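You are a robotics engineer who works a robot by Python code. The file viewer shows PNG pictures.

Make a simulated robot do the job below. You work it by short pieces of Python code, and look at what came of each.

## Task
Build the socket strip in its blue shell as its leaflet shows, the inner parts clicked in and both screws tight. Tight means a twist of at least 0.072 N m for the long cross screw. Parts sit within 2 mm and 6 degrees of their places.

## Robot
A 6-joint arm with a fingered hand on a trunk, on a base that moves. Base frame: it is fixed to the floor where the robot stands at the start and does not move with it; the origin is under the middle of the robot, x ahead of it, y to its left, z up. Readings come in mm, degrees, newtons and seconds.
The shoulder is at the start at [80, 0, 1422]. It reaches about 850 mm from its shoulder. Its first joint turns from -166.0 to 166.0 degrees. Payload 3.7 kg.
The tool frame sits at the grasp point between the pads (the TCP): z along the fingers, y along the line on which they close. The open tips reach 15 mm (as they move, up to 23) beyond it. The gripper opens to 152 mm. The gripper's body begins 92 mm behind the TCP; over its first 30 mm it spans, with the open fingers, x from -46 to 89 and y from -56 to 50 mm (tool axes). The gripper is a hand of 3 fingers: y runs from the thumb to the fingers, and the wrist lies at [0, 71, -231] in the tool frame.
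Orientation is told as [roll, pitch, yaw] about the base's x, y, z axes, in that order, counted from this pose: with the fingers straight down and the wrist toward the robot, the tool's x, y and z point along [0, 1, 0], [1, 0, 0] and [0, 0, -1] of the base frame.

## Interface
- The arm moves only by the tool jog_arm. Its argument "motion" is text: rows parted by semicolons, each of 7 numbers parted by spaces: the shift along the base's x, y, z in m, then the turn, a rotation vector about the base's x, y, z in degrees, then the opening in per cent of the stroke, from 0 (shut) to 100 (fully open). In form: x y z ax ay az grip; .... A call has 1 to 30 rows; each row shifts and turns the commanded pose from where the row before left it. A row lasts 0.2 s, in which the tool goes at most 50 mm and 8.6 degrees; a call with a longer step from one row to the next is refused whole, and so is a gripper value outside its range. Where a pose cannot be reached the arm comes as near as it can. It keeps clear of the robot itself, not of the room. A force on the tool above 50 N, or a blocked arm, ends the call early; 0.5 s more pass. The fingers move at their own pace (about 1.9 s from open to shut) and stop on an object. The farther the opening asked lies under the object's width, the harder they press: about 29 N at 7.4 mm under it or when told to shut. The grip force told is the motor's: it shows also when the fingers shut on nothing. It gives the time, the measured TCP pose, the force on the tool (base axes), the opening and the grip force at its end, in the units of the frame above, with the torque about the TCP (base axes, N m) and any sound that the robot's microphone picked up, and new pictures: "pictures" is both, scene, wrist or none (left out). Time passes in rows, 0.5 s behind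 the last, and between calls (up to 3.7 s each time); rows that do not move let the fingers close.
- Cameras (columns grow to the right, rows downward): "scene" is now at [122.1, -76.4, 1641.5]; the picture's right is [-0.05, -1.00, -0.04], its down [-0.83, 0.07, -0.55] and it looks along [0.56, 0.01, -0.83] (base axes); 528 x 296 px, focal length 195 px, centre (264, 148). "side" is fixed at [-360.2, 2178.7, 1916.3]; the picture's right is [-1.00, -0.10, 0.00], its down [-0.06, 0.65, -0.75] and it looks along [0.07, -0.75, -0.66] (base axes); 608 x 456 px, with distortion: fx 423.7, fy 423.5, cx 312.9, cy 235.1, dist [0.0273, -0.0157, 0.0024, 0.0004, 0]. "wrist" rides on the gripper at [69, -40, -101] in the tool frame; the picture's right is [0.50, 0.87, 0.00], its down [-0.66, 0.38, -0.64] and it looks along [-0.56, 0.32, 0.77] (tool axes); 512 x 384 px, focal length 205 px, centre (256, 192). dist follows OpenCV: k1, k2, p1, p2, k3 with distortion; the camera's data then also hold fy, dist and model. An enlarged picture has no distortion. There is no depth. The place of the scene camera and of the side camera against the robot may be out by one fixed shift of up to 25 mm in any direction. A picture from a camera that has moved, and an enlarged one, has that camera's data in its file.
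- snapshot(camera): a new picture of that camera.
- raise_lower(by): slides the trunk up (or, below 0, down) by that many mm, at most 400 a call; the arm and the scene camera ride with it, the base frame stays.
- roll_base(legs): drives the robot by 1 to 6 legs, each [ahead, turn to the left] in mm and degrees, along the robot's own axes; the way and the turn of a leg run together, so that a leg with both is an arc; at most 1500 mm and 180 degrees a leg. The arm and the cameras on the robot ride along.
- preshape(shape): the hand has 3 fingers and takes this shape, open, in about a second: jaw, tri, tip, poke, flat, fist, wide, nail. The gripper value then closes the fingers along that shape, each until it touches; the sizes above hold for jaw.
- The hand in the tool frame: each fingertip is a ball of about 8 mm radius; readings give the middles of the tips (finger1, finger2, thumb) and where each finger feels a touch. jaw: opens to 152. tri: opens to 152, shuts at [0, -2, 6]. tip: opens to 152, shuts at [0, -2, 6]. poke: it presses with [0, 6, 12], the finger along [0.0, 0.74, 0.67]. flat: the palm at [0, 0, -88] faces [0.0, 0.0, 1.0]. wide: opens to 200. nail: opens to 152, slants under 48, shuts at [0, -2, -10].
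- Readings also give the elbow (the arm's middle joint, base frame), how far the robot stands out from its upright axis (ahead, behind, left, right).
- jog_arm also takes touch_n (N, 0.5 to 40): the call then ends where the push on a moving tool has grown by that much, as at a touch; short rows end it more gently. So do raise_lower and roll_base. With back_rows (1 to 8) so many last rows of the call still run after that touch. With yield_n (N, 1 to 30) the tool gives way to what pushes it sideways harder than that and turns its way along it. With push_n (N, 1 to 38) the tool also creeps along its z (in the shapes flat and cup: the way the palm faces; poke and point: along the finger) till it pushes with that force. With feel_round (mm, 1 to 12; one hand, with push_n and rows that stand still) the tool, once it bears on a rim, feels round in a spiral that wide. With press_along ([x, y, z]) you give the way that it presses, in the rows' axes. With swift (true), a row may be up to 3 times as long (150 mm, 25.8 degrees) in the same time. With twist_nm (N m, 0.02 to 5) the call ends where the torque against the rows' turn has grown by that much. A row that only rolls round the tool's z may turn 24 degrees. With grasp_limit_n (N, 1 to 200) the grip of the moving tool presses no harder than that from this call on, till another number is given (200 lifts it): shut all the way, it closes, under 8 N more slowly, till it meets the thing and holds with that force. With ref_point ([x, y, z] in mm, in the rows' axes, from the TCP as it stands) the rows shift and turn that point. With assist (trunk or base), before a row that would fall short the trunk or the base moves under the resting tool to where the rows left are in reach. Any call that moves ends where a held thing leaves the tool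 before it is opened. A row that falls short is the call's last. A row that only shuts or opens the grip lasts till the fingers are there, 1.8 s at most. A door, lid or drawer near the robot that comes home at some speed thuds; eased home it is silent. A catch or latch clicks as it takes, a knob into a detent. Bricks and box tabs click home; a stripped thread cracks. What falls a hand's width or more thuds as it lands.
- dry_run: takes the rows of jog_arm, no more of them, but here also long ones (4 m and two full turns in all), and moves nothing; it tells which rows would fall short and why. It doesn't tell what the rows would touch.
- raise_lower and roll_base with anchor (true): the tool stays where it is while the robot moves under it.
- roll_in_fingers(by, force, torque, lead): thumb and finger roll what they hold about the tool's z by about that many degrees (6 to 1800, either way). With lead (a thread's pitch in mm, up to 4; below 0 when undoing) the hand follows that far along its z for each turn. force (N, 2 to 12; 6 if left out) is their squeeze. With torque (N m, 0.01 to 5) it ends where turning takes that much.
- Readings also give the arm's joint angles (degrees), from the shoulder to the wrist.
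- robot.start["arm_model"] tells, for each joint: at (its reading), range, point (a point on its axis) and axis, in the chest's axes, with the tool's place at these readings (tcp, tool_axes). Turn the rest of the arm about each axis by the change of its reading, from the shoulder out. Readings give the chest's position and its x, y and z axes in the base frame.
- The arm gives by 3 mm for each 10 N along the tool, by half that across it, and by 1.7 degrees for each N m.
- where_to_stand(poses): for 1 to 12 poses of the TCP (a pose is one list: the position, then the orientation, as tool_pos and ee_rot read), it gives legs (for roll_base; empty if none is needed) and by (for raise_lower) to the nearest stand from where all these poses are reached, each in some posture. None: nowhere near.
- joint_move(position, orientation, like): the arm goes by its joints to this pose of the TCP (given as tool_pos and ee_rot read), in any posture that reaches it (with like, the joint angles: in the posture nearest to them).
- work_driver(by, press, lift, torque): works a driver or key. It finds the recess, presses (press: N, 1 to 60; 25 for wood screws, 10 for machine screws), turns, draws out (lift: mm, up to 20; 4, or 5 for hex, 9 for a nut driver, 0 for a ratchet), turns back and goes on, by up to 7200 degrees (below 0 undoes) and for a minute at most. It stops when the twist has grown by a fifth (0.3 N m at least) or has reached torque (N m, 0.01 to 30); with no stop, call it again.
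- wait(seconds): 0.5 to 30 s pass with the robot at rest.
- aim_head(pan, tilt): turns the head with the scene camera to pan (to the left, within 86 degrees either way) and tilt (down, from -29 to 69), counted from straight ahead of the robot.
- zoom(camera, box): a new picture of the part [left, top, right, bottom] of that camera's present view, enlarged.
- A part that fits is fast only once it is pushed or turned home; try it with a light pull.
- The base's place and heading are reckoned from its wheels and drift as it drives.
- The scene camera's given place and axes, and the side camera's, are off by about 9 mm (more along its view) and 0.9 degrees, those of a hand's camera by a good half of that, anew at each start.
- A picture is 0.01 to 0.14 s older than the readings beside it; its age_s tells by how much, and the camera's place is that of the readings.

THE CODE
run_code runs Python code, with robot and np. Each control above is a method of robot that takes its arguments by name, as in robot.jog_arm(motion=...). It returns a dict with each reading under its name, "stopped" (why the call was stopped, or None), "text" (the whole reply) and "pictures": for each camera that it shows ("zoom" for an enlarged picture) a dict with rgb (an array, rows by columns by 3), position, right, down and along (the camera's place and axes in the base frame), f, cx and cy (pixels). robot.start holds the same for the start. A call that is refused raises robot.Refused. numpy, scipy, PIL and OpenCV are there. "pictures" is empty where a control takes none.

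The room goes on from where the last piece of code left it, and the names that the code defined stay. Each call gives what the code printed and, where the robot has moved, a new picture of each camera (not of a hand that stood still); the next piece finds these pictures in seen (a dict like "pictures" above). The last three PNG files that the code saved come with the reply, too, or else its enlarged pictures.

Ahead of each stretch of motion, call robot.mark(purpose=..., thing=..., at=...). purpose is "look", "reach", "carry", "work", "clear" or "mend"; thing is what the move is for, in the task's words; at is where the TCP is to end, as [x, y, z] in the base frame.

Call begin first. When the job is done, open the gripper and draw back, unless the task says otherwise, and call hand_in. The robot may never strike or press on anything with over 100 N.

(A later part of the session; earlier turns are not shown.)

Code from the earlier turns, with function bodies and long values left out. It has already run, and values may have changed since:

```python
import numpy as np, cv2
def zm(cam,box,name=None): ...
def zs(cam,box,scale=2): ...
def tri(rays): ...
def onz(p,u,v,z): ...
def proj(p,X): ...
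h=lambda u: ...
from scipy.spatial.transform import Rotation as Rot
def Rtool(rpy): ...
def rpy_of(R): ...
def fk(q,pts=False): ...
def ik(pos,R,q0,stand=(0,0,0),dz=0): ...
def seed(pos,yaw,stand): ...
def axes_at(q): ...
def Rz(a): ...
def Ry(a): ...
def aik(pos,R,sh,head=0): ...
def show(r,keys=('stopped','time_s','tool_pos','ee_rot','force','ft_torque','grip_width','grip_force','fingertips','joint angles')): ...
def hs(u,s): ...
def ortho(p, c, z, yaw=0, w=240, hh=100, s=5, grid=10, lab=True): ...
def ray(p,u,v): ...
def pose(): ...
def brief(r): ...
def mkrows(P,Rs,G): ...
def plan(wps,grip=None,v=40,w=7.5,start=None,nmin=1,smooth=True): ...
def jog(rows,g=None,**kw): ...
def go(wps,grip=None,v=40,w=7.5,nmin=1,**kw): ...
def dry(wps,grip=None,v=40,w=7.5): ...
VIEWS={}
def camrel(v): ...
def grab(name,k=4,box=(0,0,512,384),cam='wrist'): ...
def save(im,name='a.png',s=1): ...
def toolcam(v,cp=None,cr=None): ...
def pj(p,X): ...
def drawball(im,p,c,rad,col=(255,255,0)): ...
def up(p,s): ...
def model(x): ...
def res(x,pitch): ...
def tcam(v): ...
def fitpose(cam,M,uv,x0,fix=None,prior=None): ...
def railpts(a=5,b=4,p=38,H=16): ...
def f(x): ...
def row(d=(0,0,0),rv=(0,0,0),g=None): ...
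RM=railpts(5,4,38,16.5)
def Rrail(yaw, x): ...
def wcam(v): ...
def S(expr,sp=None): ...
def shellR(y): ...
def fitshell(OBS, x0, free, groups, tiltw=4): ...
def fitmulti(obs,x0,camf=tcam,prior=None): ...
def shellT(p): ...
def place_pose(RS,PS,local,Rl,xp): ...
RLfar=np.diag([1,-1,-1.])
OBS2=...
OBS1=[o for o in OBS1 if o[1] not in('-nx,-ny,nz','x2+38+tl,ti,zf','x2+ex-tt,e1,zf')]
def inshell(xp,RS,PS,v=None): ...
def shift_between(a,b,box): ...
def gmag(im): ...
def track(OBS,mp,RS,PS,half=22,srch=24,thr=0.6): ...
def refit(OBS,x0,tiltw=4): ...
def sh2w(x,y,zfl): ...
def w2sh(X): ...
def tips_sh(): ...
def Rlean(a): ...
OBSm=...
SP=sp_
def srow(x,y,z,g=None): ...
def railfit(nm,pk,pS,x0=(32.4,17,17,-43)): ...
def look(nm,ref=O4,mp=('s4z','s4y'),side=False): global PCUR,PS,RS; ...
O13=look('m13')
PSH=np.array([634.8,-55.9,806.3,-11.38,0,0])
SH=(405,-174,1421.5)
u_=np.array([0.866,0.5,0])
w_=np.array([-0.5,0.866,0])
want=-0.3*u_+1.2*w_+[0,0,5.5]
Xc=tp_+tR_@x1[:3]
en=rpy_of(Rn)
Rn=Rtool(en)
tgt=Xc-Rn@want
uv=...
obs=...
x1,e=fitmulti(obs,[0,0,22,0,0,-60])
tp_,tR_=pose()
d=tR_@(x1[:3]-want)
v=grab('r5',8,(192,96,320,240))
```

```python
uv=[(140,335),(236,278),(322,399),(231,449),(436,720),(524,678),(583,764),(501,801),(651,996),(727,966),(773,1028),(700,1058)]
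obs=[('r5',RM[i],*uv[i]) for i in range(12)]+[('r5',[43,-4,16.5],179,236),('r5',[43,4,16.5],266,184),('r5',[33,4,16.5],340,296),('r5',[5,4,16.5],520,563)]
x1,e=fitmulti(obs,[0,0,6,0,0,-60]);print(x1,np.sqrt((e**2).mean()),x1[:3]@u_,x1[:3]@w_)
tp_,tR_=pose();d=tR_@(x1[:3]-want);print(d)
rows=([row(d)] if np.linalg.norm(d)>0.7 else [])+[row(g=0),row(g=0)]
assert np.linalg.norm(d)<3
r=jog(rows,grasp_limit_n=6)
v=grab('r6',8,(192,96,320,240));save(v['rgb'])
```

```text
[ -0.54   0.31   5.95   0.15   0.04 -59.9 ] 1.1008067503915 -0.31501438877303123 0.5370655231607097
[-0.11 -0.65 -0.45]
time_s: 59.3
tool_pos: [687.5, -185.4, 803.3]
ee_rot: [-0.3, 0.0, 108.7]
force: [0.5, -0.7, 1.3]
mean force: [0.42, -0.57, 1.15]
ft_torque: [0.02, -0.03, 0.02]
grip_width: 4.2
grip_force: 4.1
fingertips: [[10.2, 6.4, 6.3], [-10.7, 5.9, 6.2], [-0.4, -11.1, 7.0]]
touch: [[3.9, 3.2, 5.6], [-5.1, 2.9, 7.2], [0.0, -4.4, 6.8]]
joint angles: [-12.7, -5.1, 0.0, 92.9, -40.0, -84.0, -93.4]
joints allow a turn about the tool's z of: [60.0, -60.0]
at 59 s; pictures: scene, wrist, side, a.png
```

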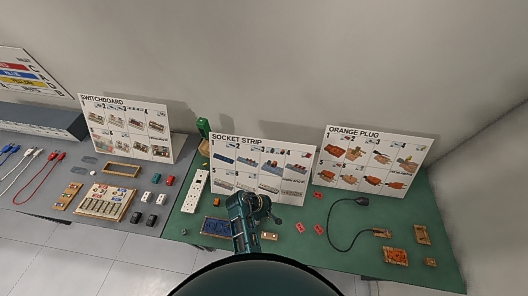

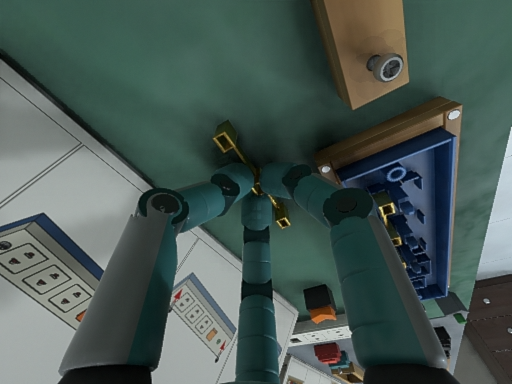

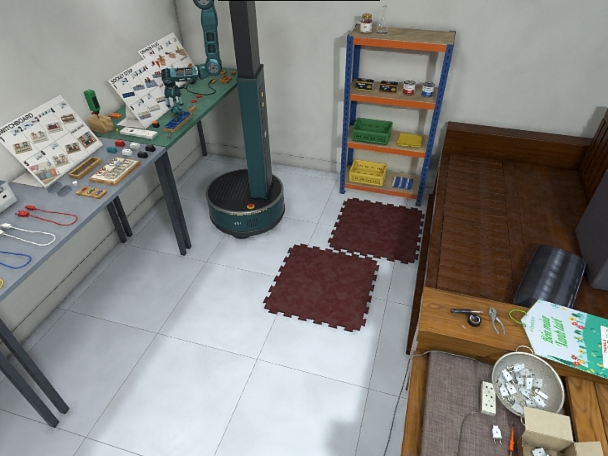

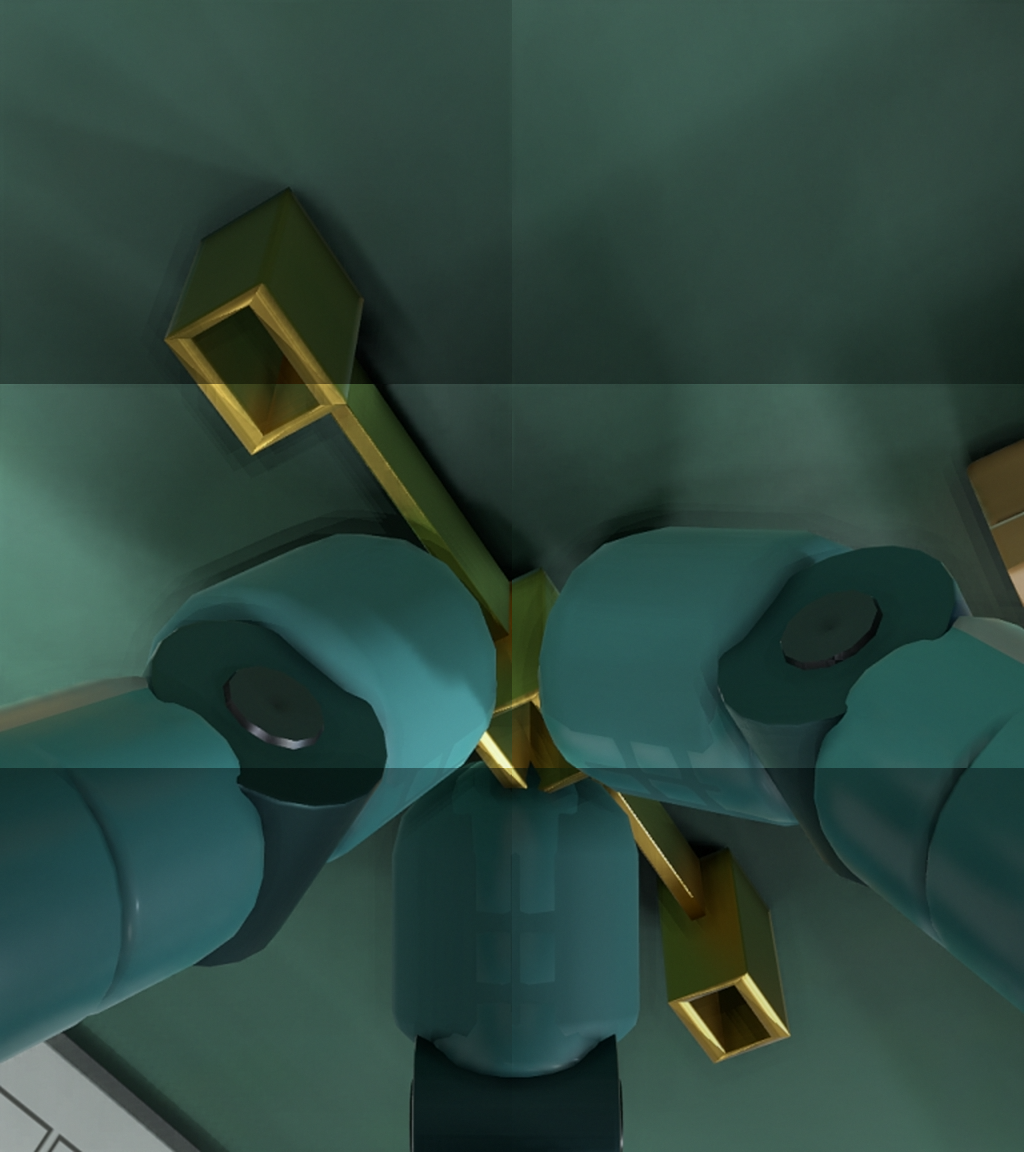

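```python
obs=[('r6',RM[0],164,340),('r6',RM[1],261,284),('r6',RM[2],347,404),('r6',RM[3],254,455),('r6',RM[8],668,1002),('r6',RM[9],745,972),('r6',RM[10],791,1035),('r6',RM[11],718,1063),('r6',[43,-4,16.5],202,240),('r6',[43,4,16.5],290,187),('r6',[33,4,16.5],363,299),('r6',[5,4,16.5],541,569)]
xr2,e=fitmulti(obs,[0,0,6,0,0,-60]);print(xr2,np.sqrt((e**2).mean()),xr2[:3]@u_,xr2[:3]@w_)
RS,PS=shellT(PSH)
p,Rt=place_pose(RS,PS,[SP['x2'],-9.55,SP['zf']+16.5+19],RLfar,xr2);print(p,rpy_of(Rt),aik(p+[0,0,14],Rt,SH))
robot.mark(purpose='carry',thing='second brass rail',at=[float(p[0]),float(p[1]),820])
tp_,tR_=pose()
rows=[row((0,0,4)),row((0,0,8))]
rows2,Y,g=plan([([tp_[0]-2,tp_[1]+3,p[2]+14],rpy_of(tR_)),(p+[1,-2,14],rpy_of(Rt)),(p,rpy_of(Rt))],v=20,start=(tp_+[0,0,12],tR_))
rows+=rows2+[row()]
print(robot.dry_run(motion='; '.join(rows))['text'])
r=jog(rows)
```

```text
[  0.19   1.8    5.31  -0.23   0.29 -59.79] 1.2150745144728385 1.0646597243620866 1.4582373842926617
[619.77 -87.46 834.61] [ -0.35   0.06 108.83] (array([ -38.81,   -9.14,    0.  ,  106.81,  -39.72, -108.41,  -79.24]), np.float64(6.588393493319913))
every row is in reach
fingertips at the last pose, as now bent (base frame): [[607.0, -84.0, 828.0], [627.0, -78.0, 827.0], [622.0, -97.0, 827.0]]
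time_s: 62.2
tool_pos: [618.7, -87.0, 833.4]
ee_rot: [-0.3, 0.0, 108.7]
force: [0.2, 0.6, 0.5]
ft_torque: [0.01, 0.0, 0.0]
grip_width: 4.2
grip_force: 5.9
fingertips: [[10.2, 6.4, 6.3], [-10.7, 5.9, 6.2], [-0.4, -11.1, 7.0]]
touch: [[5.5, 2.4, 5.9], [-3.8, 4.3, 6.9], [0.2, -5.2, 7.0]]
joint angles: [-39.4, -9.0, 0.0, 103.3, -39.0, -106.0, -76.9]
joints allow a turn about the tool's z of: [10.0, -70.0]
at 62 s; pictures: scene, wrist, side
```

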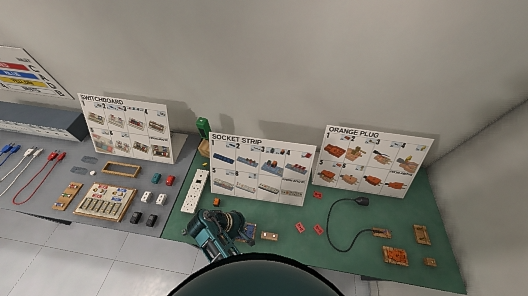

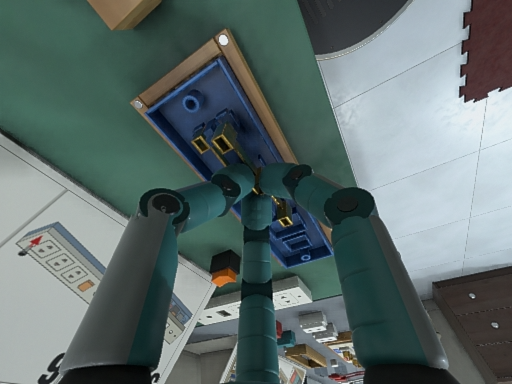

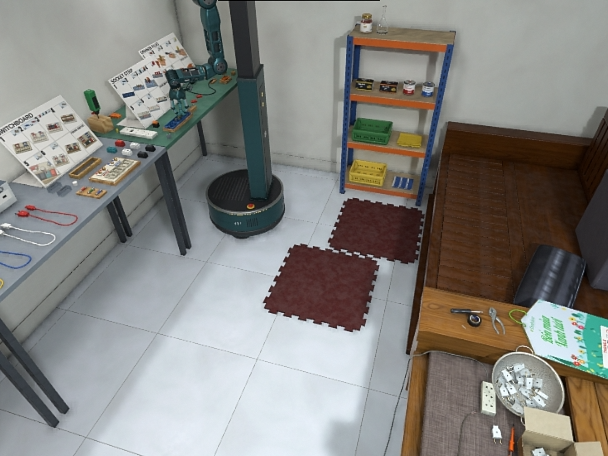

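```python
def br(im,k=1.5): return np.clip(im*k,0,255).astype(np.uint8)
v=grab('n1z',8,(144,36,272,180));save(br(v['rgb']))
v=grab('n1y',8,(240,184,368,280));save(br(v['rgb'],1.3),'b.png')
```

```text
at 62 s; pictures: a.png, b.png
```

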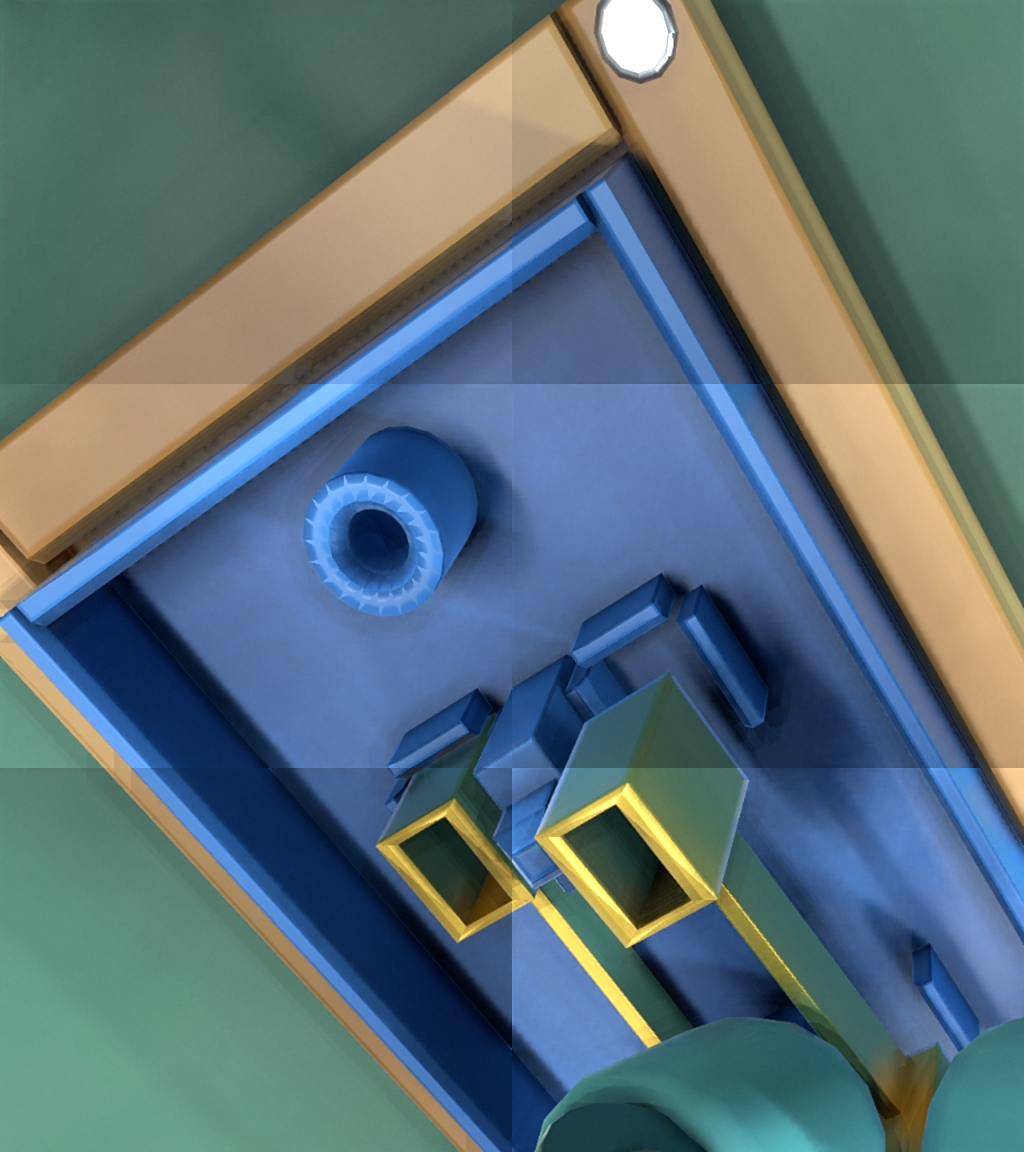

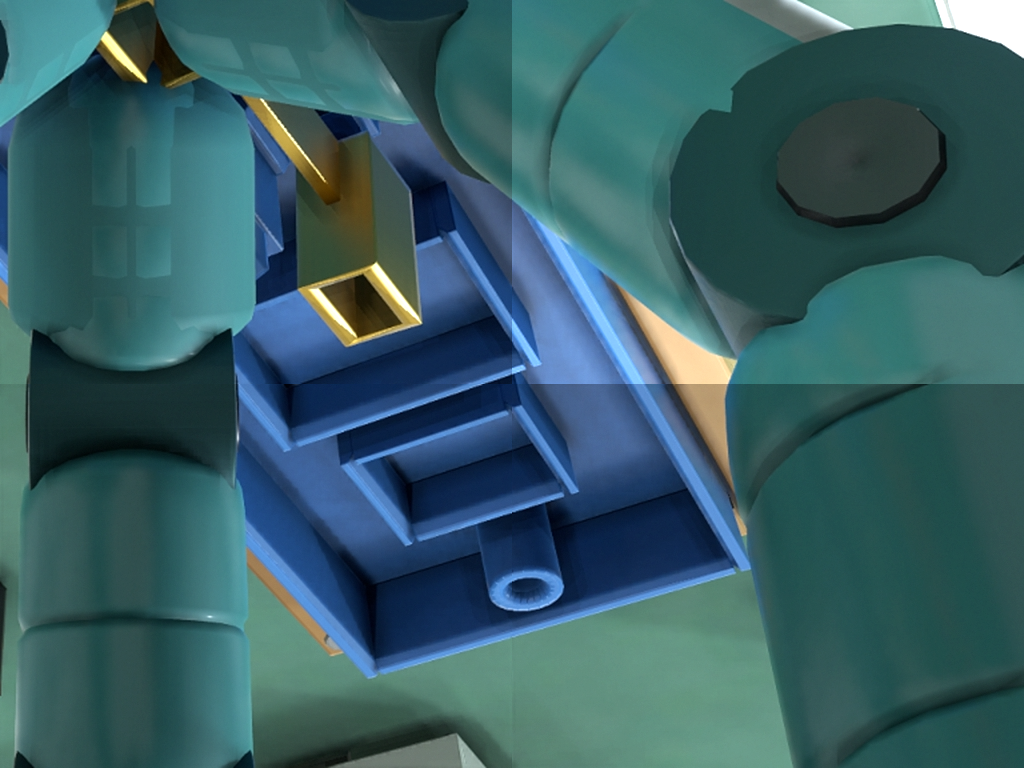

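```python
ON=[('n1z','L,-W,0',605,179),('n1z','xb,0,zb',373.5,545),('n1z','x2+ex,-e1,zf',662,573),('n1z','x2+ex,-e0,zf',582,625),('n1z','x2+38+tl,-to,zf',701,586),('n1z','x2+38-tl,-to,zf',768,691),('n1z','x2+38-tl,-to,zf+th',764,722),
('n1z','x2+ex,e0,zf',477,688),('n1z','x2+38+pa,-pb,zf',568,655),('n1z','x2+38+pa,-pb,zs',535,737),('n1z','x2+38+pa,pb,zs',476,773),('n1z','x2+tl,-to,zf',930,944),
('n1y','-xb,0,zb',526,590),('n1y','-L,W,0',368,678),('n1y','-L,-W,0',749,568),('n1y','-L+wt,W-wt,zf',375,586),('n1y','-L+wt,-W+wt,zf',690,490),('n1y','sx1,-sy,zf+ph',456,229),('n1y','sx0,-sy,zf+ph',541,364),('n1y','sx0,sy,zf+ph',286,451),
('n1y','lx1,ly,zf+ph',340,466),('n1y','lx1,-ly,zf+ph',523,404),('n1y','lx0,-ly,zf+ph',579,490),('n1y','lx0,ly,zf+ph',405,545)]
ps,sp_,e=fitshell(OBS1+OBS2+OBSm+ON,[634,-55,806,-11.6,0,0],list(SP),{'s1':0,'s1z':0,'s1y':0,'s2z':1,'s2y':1,'m1y':2,'m1z':2,'n1z':3,'n1y':3})
print(ps);print({k:round(float(v),2) for k,v in sp_.items()});print(np.sqrt((e**2).mean()));print(e[-len(ON):].T.round(0))
SP=sp_;PCUR=ps[3];RS,PS=shellT(PCUR)
obs=[('n1z',RM[0],535,837),('n1z',RM[1],628,782),('n1z',RM[2],719,901),('n1z',RM[3],628,949),('n1z',[43,4,16.5],669,673),('n1z',[33,4,16.5],749,781),('n1y',RM[8],298,290),('n1y',RM[9],375,261),('n1y',RM[10],423,323),('n1y',RM[11],347,347),('n1y',[-33,4,16.5],367,131)]
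xr2,e=fitmulti(obs,xr2);print(xr2,np.sqrt((e**2).mean()))
l,Rl=inshell(xr2,RS,PS);print(l,Rot.from_matrix(Rl@RLfar.T).as_rotvec(degrees=True),'bottom over floor',l[2]-16.5-SP['zf'])
# first rail: triangulate its end clip's corners from the two views
def sray(nm,p,u,v_):
    R_,P_=shellT(p);o,d=ray(wcam(VIEWS[nm]),u,v_);return R_.T@(o-P_)-[0,0,SP['zf']],R_.T@d
p13=refit(O13,PSH)
for a,b in (((556,733),(377,846)),((642,784),(454,798)),((473,850),(459,942))): print(tri([sray('m13z',p13,*a),sray('n1z',PCUR,*b)]))
```

```text
[[634.14 -55.23 805.53 -11.57   0.3    0.25]
 [634.6  -55.21 806.03 -11.42   0.18   0.04]
 [634.33 -56.15 806.87 -11.19   0.1   -0.17]
 [635.68 -55.39 806.37 -11.55  -0.05  -0.43]]
{'L': 102.62, 'W': 27.89, 'xb': 92.72, 'zb': -0.07, 'x2': 32.63, 'to': 15.83, 'tl': 4.97, 'zf': -12.35, 'th': 6.72, 'pa': 5.86, 'pb': 2.84, 'zs': 4.31, 'ti': 5.15, 'ex': 45.33, 'e1': 13.59, 'e0': 5.36, 'nx': 107.66, 'ny': 33.0, 'nz': -10.4, 'tt': 1.67, 'wt': 3.33, 'sx0': -55.22, 'sx1': -27.97, 'sy': 17.43, 'ph': 6.72, 'lx0': -82.65, 'lx1': -61.92, 'ly': 12.53, 'zp': 11.84, 'pn': 2.33, 'pt': 2.79}
1.946464112077727
[[-0.  1.  1. -1.  2.  1. -0.  1. -1. -1. -1. -1. -1.  0. -0. -5.  2. -0.  0. -1.  2.  0.  0.  0.]
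 [-0. -1.  1.  0. -0. -1.  0.  1.  1. -0. -0.  1.  1.  0.  1. -1. -4. -1. -1. -1.  0.  2.  1.  0.]]
[  0.29   2.07   5.09  -3.52   3.71 -61.63] 0.9195640809600998
[ 32.7  -11.41  22.04] [-4.83 -1.28  1.93] bottom over floor 17.88867570767747
shell [634.2  -55.96 807.08 -11.27   0.1   -0.01] n 17 rms 2.07 med 1.18
(array([75.67, 13.5 , 16.55]), [0.1, 0.1])
(array([75.68,  5.63, 16.54]), [0.0, 0.0])
(array([65.53, 13.44, 16.57]), [0.0, 0.0])
at 62 s; pictures: none, as the robot has not moved
```

```python
def moveto(p,Rt,n=3,rest=1,**kw):
    tp,tR=pose();d=p-tp;rv=Rot.from_matrix(Rt@tR.T).as_rotvec(degrees=True)
    w=np.ones(n)
    if n>=3: w[0]=w[-1]=0.6
    w/=w.sum()
    return jog([row(d*k,rv*k) for k in w]+[row()]*rest,**kw)
p,Rt=place_pose(RS,PS,[SP['x2'],-9.55,SP['zf']+16.5+10],RLfar,xr2);print(p,rpy_of(Rt),aik(p,Rt,SH))
r=moveto(p,Rt,4,touch_n=3)
def lookn(nm,ref=ON,mp=('n1z','n1y'),side=False,boxes=((144,36,272,180),(240,184,368,280)),srch=30):
    global RS,PS,PCUR
    grab(nm+'z',8,boxes[0]);grab(nm+'y',8,boxes[1])
    O=track(ref,{mp[0]:nm+'z',mp[1]:nm+'y'},*shellT(PCUR),srch=srch);PCUR=refit(O,PCUR);RS,PS=shellT(PCUR);print(tips_sh())
    save(br(VIEWS[nm+'z']['rgb']));save(br(VIEWS[nm+'y']['rgb'],1.3),'b.png')
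    if side: save(up(zm('side',[164,104,196,128]),2)['rgb'],'c.png')
    return O
On2=lookn('n2')
```

```text
[620.09 -87.36 825.57] [ -5.15   1.23 106.73] (array([ -41.43,  -11.11,    0.  ,  103.06,  -40.24, -103.79,  -69.23]), np.float64(11.20552414192447))
time_s: 63.4
tool_pos: [620.1, -87.6, 825.7]
ee_rot: [-5.0, 0.9, 106.9]
force: [-0.3, 0.6, 0.0]
ft_torque: [0.01, 0.0, 0.03]
grip_width: 4.3
grip_force: 5.7
fingertips: [[10.2, 6.4, 6.3], [-10.7, 5.9, 6.2], [-0.4, -11.1, 7.0]]
touch: [[4.4, 2.9, 5.9], [-5.7, 3.6, 7.4], [-0.2, -5.5, 6.9]]
joint angles: [-41.4, -11.0, 0.0, 103.0, -40.0, -103.5, -69.8]
joints allow a turn about the tool's z of: [20.0, -60.0]
shell [635.41 -55.5  806.58 -11.5   -0.1   -0.52] n 21 rms 1.88 med 0.74
[[ 33.55 -19.94  24.39]
 [ 24.06  -1.39  26.15]
 [ 43.89  -2.27  24.73]]
at 63 s; pictures: scene, wrist, side, a.png, b.png
```

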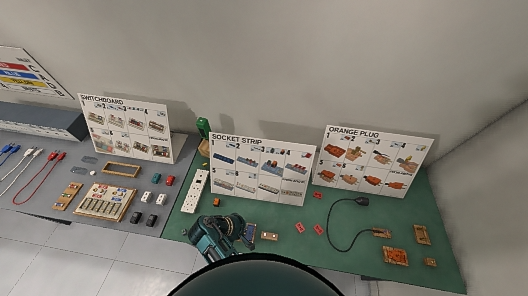

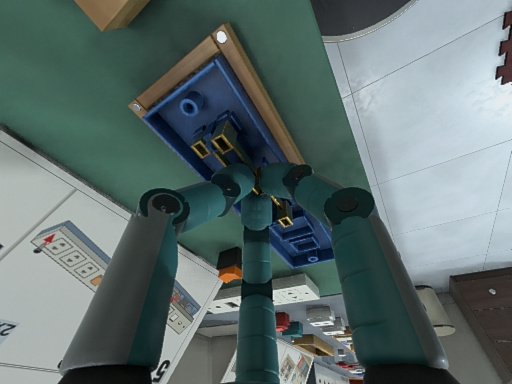

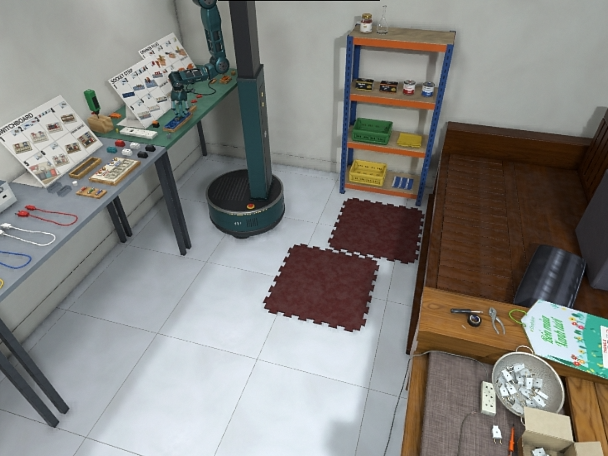

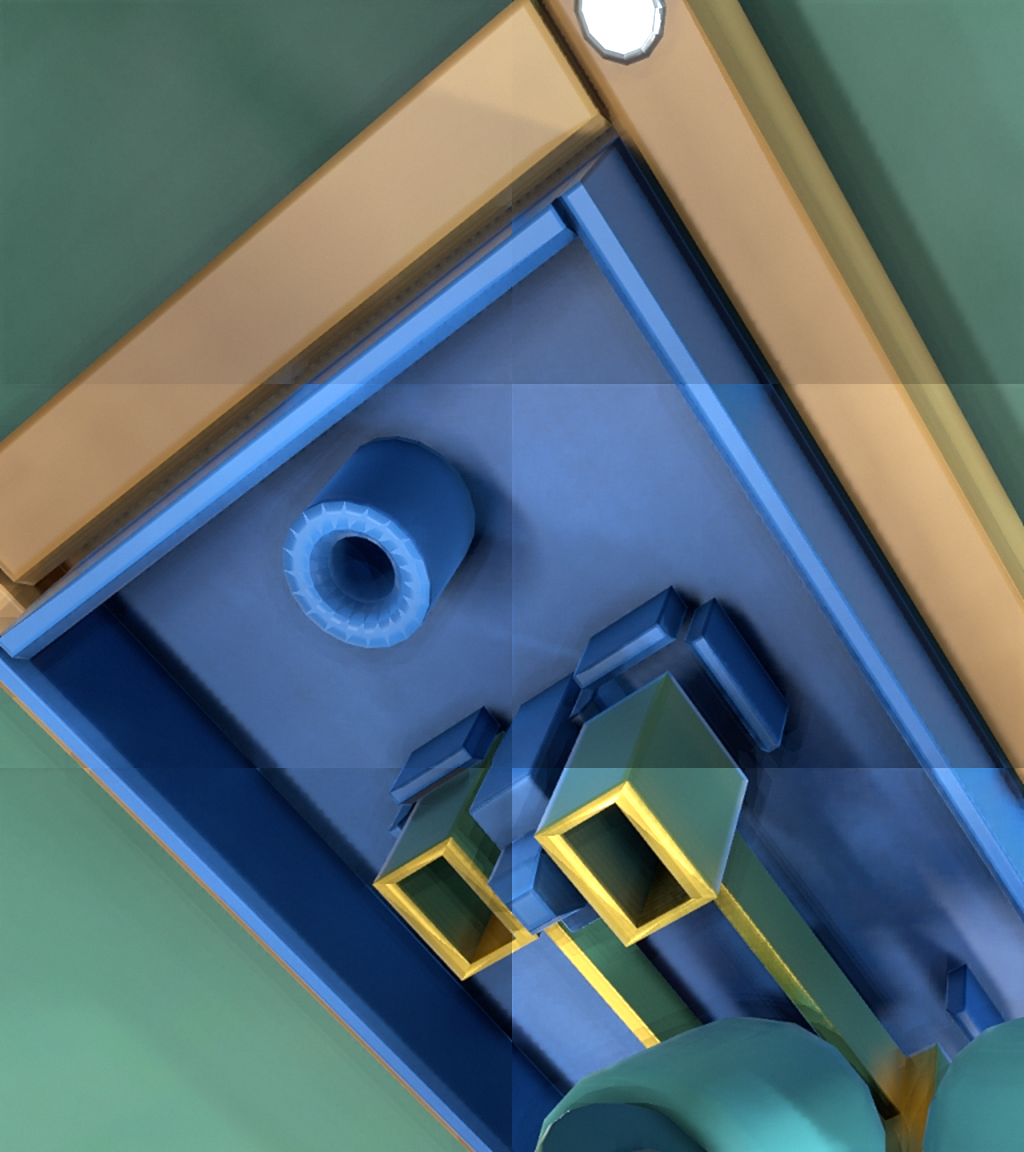

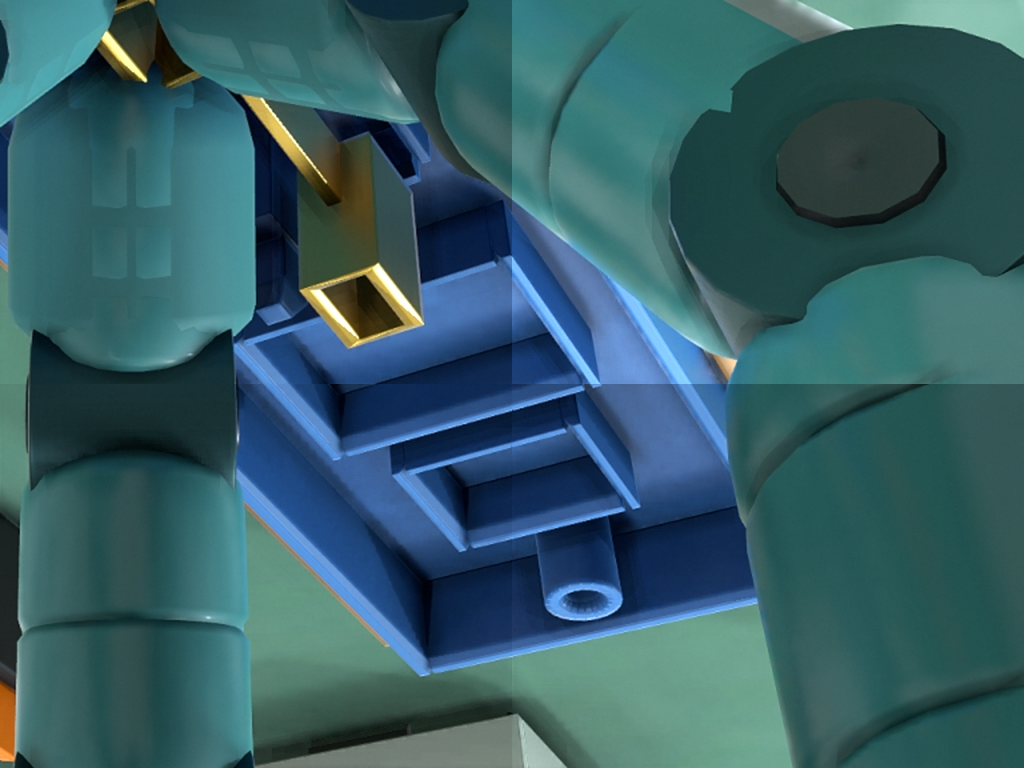

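```python
obs=[('n2z',RM[0],534,836),('n2z',RM[1],627,781),('n2z',RM[2],719,901),('n2z',RM[3],628,948),('n2z',[43,4,16.5],668,672),('n2z',[33,4,16.5],749,781),('n2y',RM[8],300,292),('n2y',RM[9],377,263),('n2y',RM[10],425,325),('n2y',RM[11],349,349),('n2y',[-33,4,16.5],369,133)]
xr2,e=fitmulti(obs,xr2);print(xr2,np.sqrt((e**2).mean()))
def rep(xp,RL=RLfar,H=16.5):
    l,Rl=inshell(xp,RS,PS);print('part',l,'turn',Rot.from_matrix(Rl@RL.T).as_rotvec(degrees=True),'foot',l+Rl@[0,0,H]-[0,0,SP['zf']]);return l,Rl
rep(xr2)
p,Rt=place_pose(RS,PS,[SP['x2'],-9.55,SP['zf']+16.5+9],RLfar,xr2)
tp_,tR_=pose();d=p-tp_;rv=Rot.from_matrix(Rt@tR_.T).as_rotvec(degrees=True);print(d,rv)
r=jog([row(d,rv)]+[srow(0,0,-0.7)]*6+[row()],touch_n=1.8)
On3=lookn('n3');rep(xr2)
```

```text
[  0.51   2.01   4.74  -3.52   3.51 -61.74] 0.9365490422203121
part [32.84 -9.47 14.42] turn [-0.29  0.42  0.22] foot [32.72 -9.56 10.27]
[-0.05  0.25 -1.25] [-0.47 -0.2  -0.23]
time_s: 65.5
tool_pos: [619.7, -87.1, 821.4]
ee_rot: [-5.0, 1.6, 106.6]
force: [-0.5, -0.2, 1.0]
ft_torque: [-0.02, 0.0, 0.01]
grip_width: 4.4
grip_force: 6.1
fingertips: [[10.2, 6.4, 6.3], [-9.9, 6.0, 6.8], [-0.4, -11.1, 7.0]]
touch: [[5.2, 2.3, 5.9], [-4.7, 4.1, 6.7], [0.6, -4.5, 5.9]]
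joint angles: [-42.2, -10.6, 0.0, 101.6, -40.4, -103.6, -68.5]
joints allow a turn about the tool's z of: [20.0, -70.0]
stopped in row 8: the force on the tool changed by as much as was asked; the commanded pose now lies on the row's line, as far along as the tool got
shell [634.71 -55.78 806.   -11.56  -0.14  -0.4 ] n 18 rms 1.62 med 0.7
[[ 32.78 -19.77  20.52]
 [ 23.63  -1.89  21.66]
 [ 43.18  -2.14  21.09]]
part [32.09 -9.32 10.62] turn [ 0.15 -0.14 -0.  ] foot [32.13 -9.27  6.47]
at 66 s; pictures: scene, wrist, side, a.png, b.png
```

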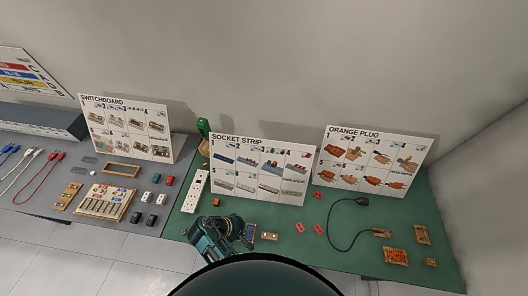

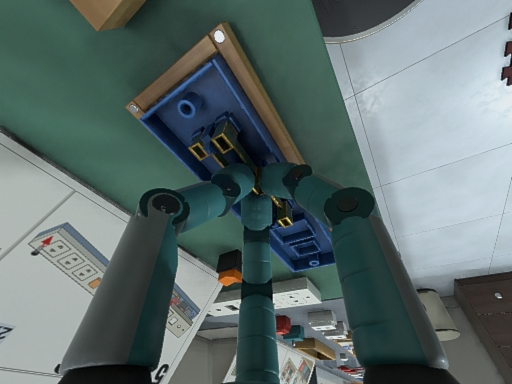

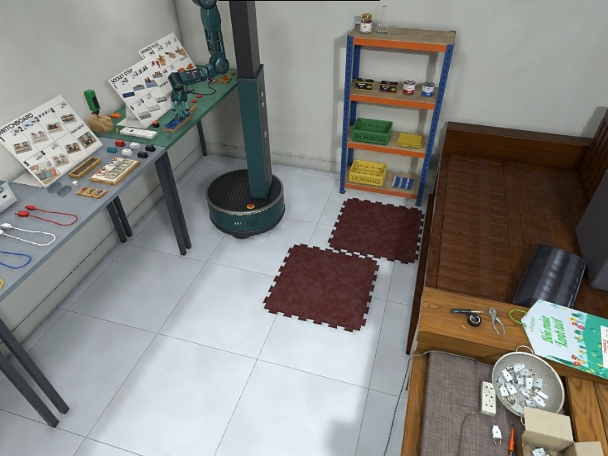

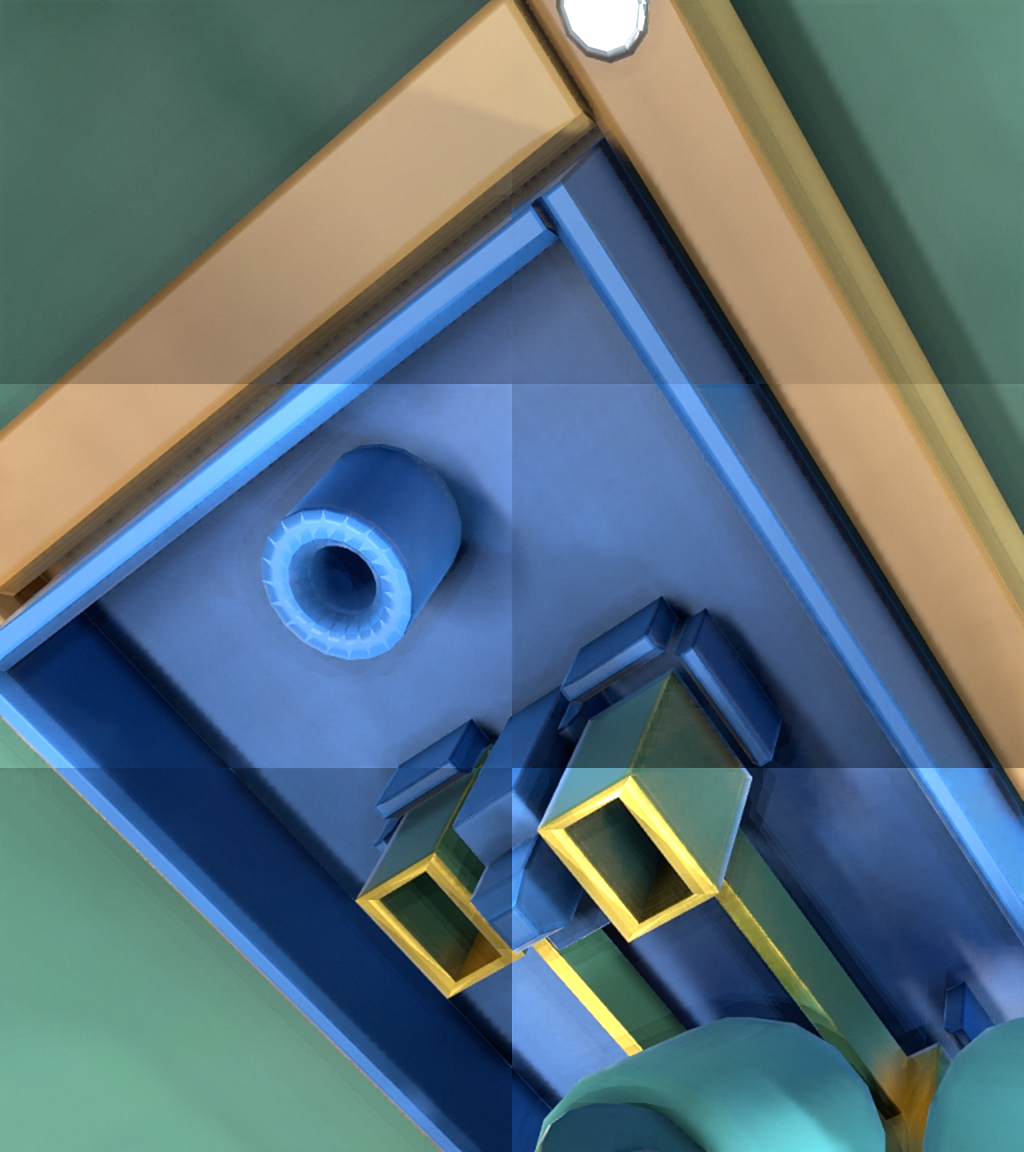

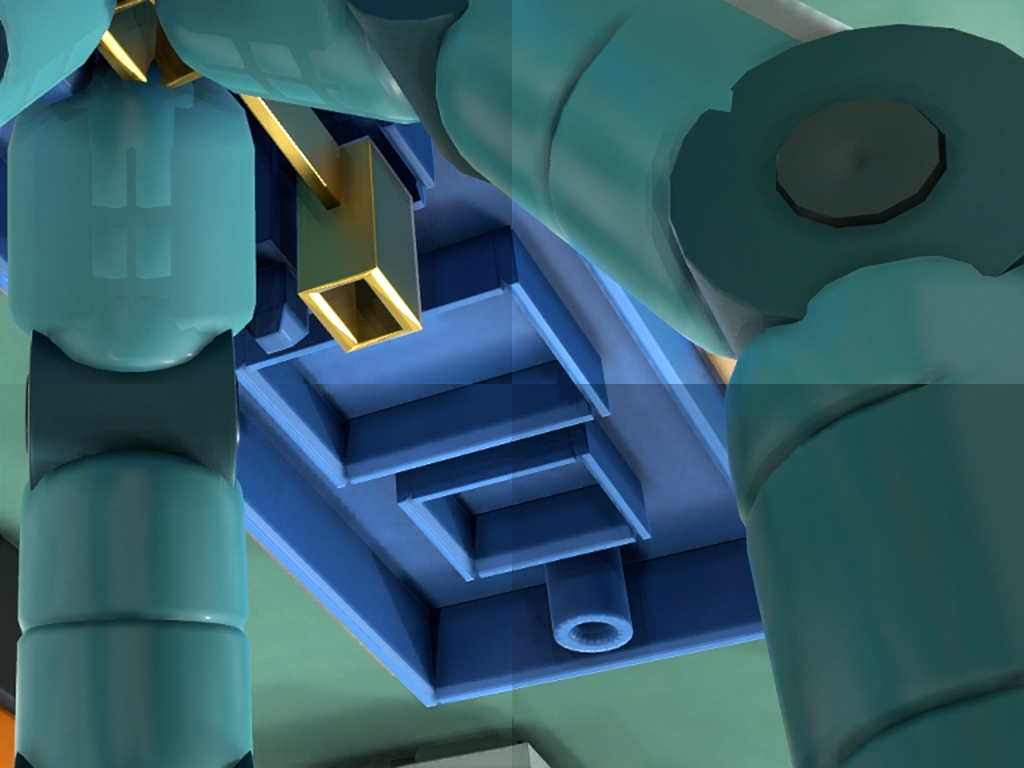

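```python
obs=[('n3z',RM[0],537,829),('n3z',RM[1],631,774),('n3z',RM[2],722,893),('n3z',RM[3],630,942),('n3z',[43,4,16.5],671,670),('n3z',[33,4,16.5],752,776),('n3y',RM[8],298,295),('n3y',RM[9],375,267),('n3y',RM[10],423,329),('n3y',RM[11],347,352),('n3y',[-33,4,16.5],369,138)]
xr2,e=fitmulti(obs,xr2);print(xr2,np.sqrt((e**2).mean()))
l,Rl=rep(xr2);ft=l+Rl@[0,0,16.5]
dx,dy=np.clip(SP['x2']-ft[0],-0.6,0.6),np.clip(-9.55-ft[1],-0.6,0.6);print(dx,dy)
r=jog([srow(dx,dy,-0.5),row(),row(),row(g=11),row(g=11)])
On4=lookn('n4',side=True)
```

```text
[  0.58   1.93   4.8   -3.72   2.72 -61.46] 1.1284045439520025
part [32.2  -9.34 10.55] turn [ 0.37  0.62 -0.26] foot [32.02 -9.23  6.4 ]
0.6 -0.3198054585387684
time_s: 67.4
tool_pos: [620.2, -87.0, 820.2]
ee_rot: [-5.0, 1.6, 106.6]
force: [0.2, -0.4, 0.4]
mean force: [0.0, 0.2, 0.88]
ft_torque: [0.02, 0.0, 0.0]
grip_width: 18.3
grip_force: 0.1
fingertips: [[13.9, 8.0, 5.6], [-15.1, 9.5, 5.5], [0.8, -16.9, 6.1]]
joint angles: [-42.1, -10.6, 0.0, 101.4, -40.4, -103.4, -68.4]
joints allow a turn about the tool's z of: [20.0, -60.0]
shell [635.31 -55.71 805.78 -11.58  -0.04  -0.34] n 22 rms 3.32 med 1.04
[[ 33.11 -23.94  19.91]
 [ 18.09   0.79  22.35]
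 [ 48.85  -0.65  21.12]]
at 67 s; pictures: scene, wrist, side, a.png, b.png, c.png
```

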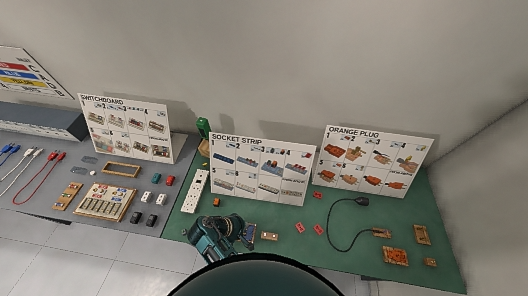

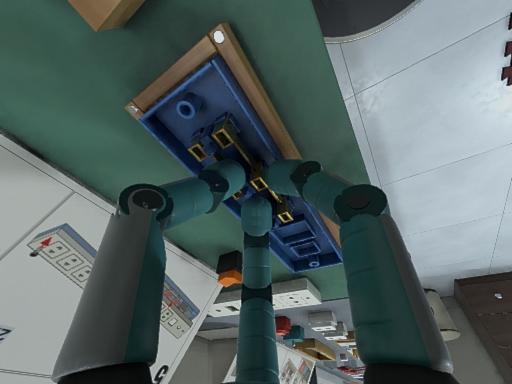

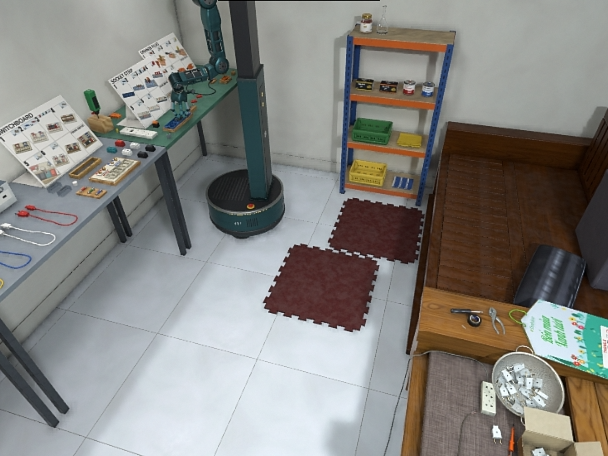

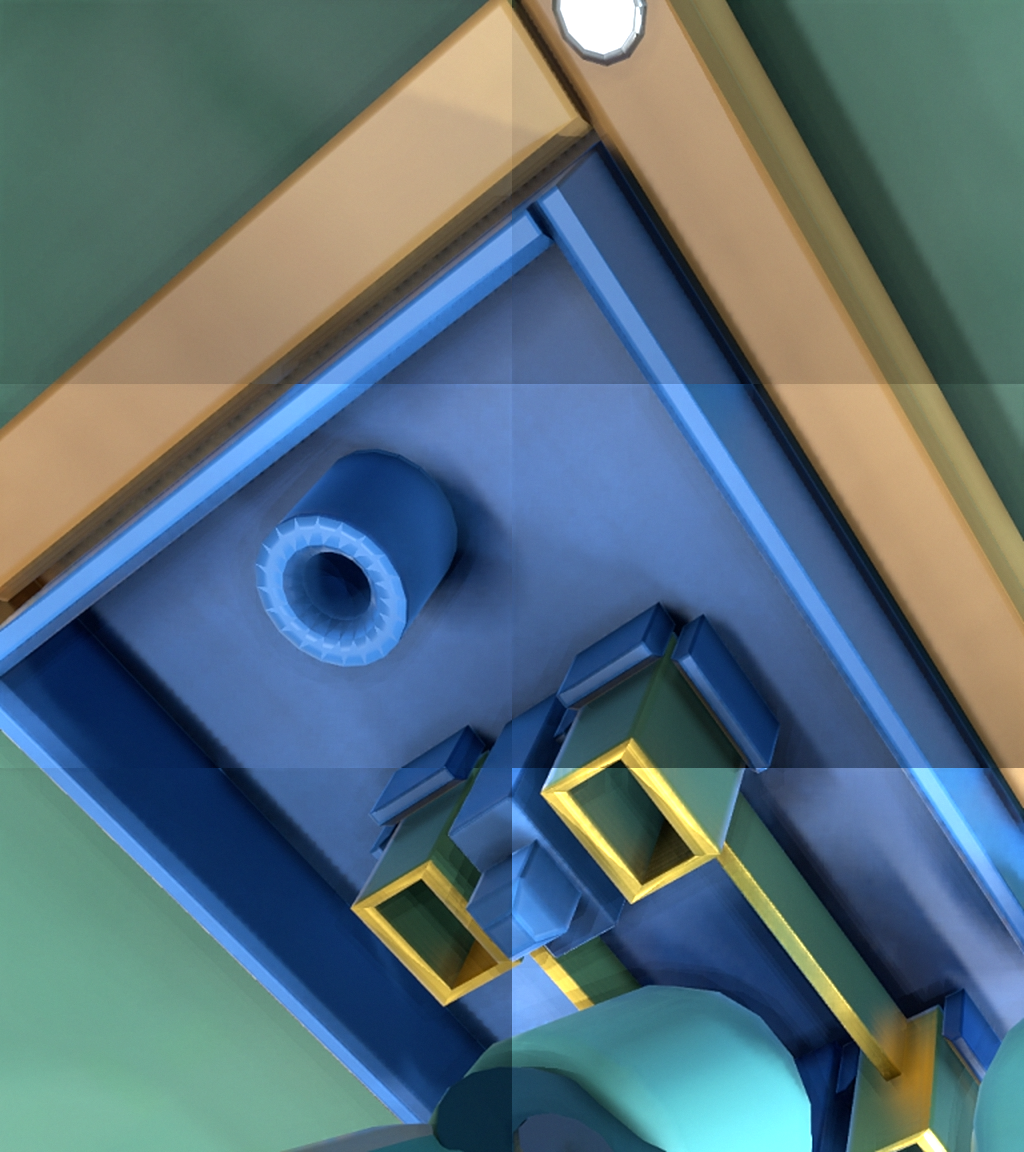

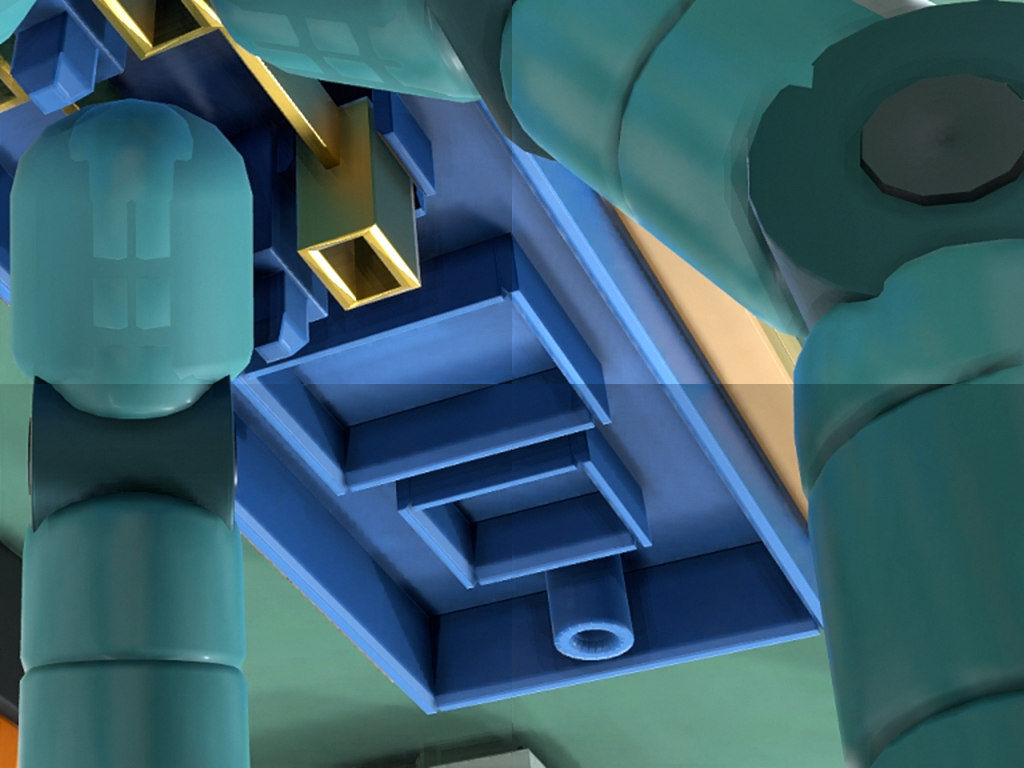

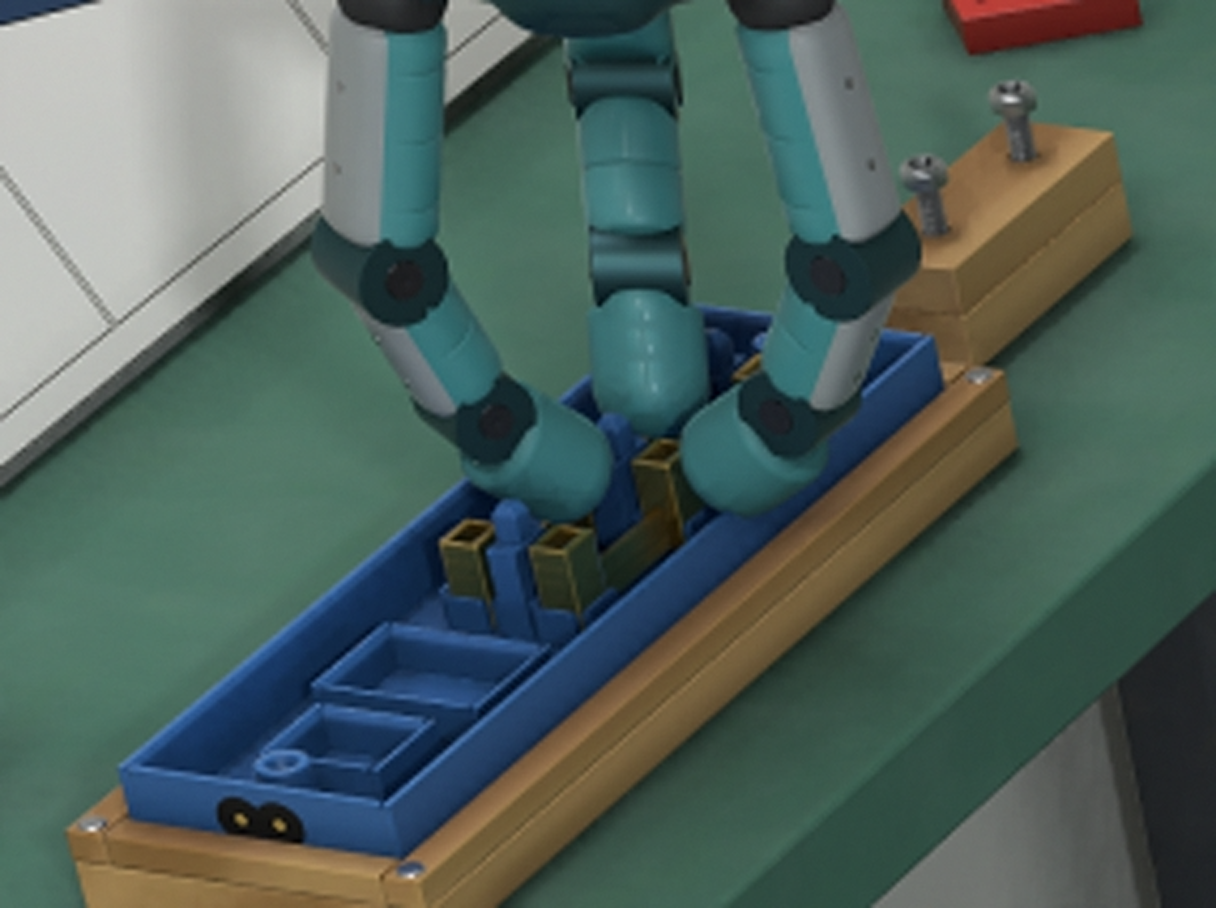

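```python
robot.mark(purpose='work',thing='second brass rail',at=[613,-86,825])
c=tips_sh().mean(0);print(c)
dx,dy=SP['x2']-c[0],-14.2-c[1]
r=jog([srow(0,0,5),srow(0,0,6),srow(dx*0.6,dy*0.6,0.5),srow(dx*0.4,dy*0.4,0),row(g=0)],grasp_limit_n=200)
print(tips_sh())
r=jog([srow(0,0,-2.5)]+[srow(0,0,-1.3)]*10,touch_n=12)
On5=lookn('n5',side=True)
```

```text
[33.35 -7.93 21.13]
time_s: 69.7
tool_pos: [615.3, -84.9, 832.5]
ee_rot: [-5.0, 1.6, 106.6]
force: [-0.2, -0.1, 0.0]
ft_torque: [0.0, 0.0, 0.0]
grip_width: 0.0
grip_force: 28.4
fingertips: [[6.2, 3.9, 5.2], [-5.7, 3.5, 7.1], [0.8, -7.0, 7.4]]
joint angles: [-43.4, -11.3, 0.0, 104.6, -40.6, -106.1, -69.1]
joints allow a turn about the tool's z of: [10.0, -60.0]
[[ 32.01 -20.43  33.38]
 [ 26.71  -9.64  32.47]
 [ 39.03 -10.36  31.9 ]]
time_s: 72.3
tool_pos: [612.9, -84.2, 824.8]
ee_rot: [-5.3, 1.6, 106.6]
force: [-0.2, -0.9, 0.4]
ft_torque: [0.04, -0.04, 0.01]
grip_width: 0.0
grip_force: 29.2
fingertips: [[6.0, 3.3, 5.3], [-4.7, 2.7, 5.9], [-0.3, -5.1, 6.0]]
joint angles: [-43.7, -11.4, 0.0, 103.2, -40.3, -104.9, -67.6]
joints allow a turn about the tool's z of: [20.0, -60.0]
heard: snap
stopped in row 10: the force on the tool changed by as much as was asked; the commanded pose now lies on the row's line, as far along as the tool got
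shell [634.42 -55.06 805.63 -11.58  -0.16  -0.48] n 19 rms 1.94 med 0.73
[[ 32.71 -21.43  25.75]
 [ 28.17 -11.71  26.08]
 [ 37.12 -11.87  25.78]]
at 72 s; pictures: scene, wrist, side, a.png, b.png, c.png
```

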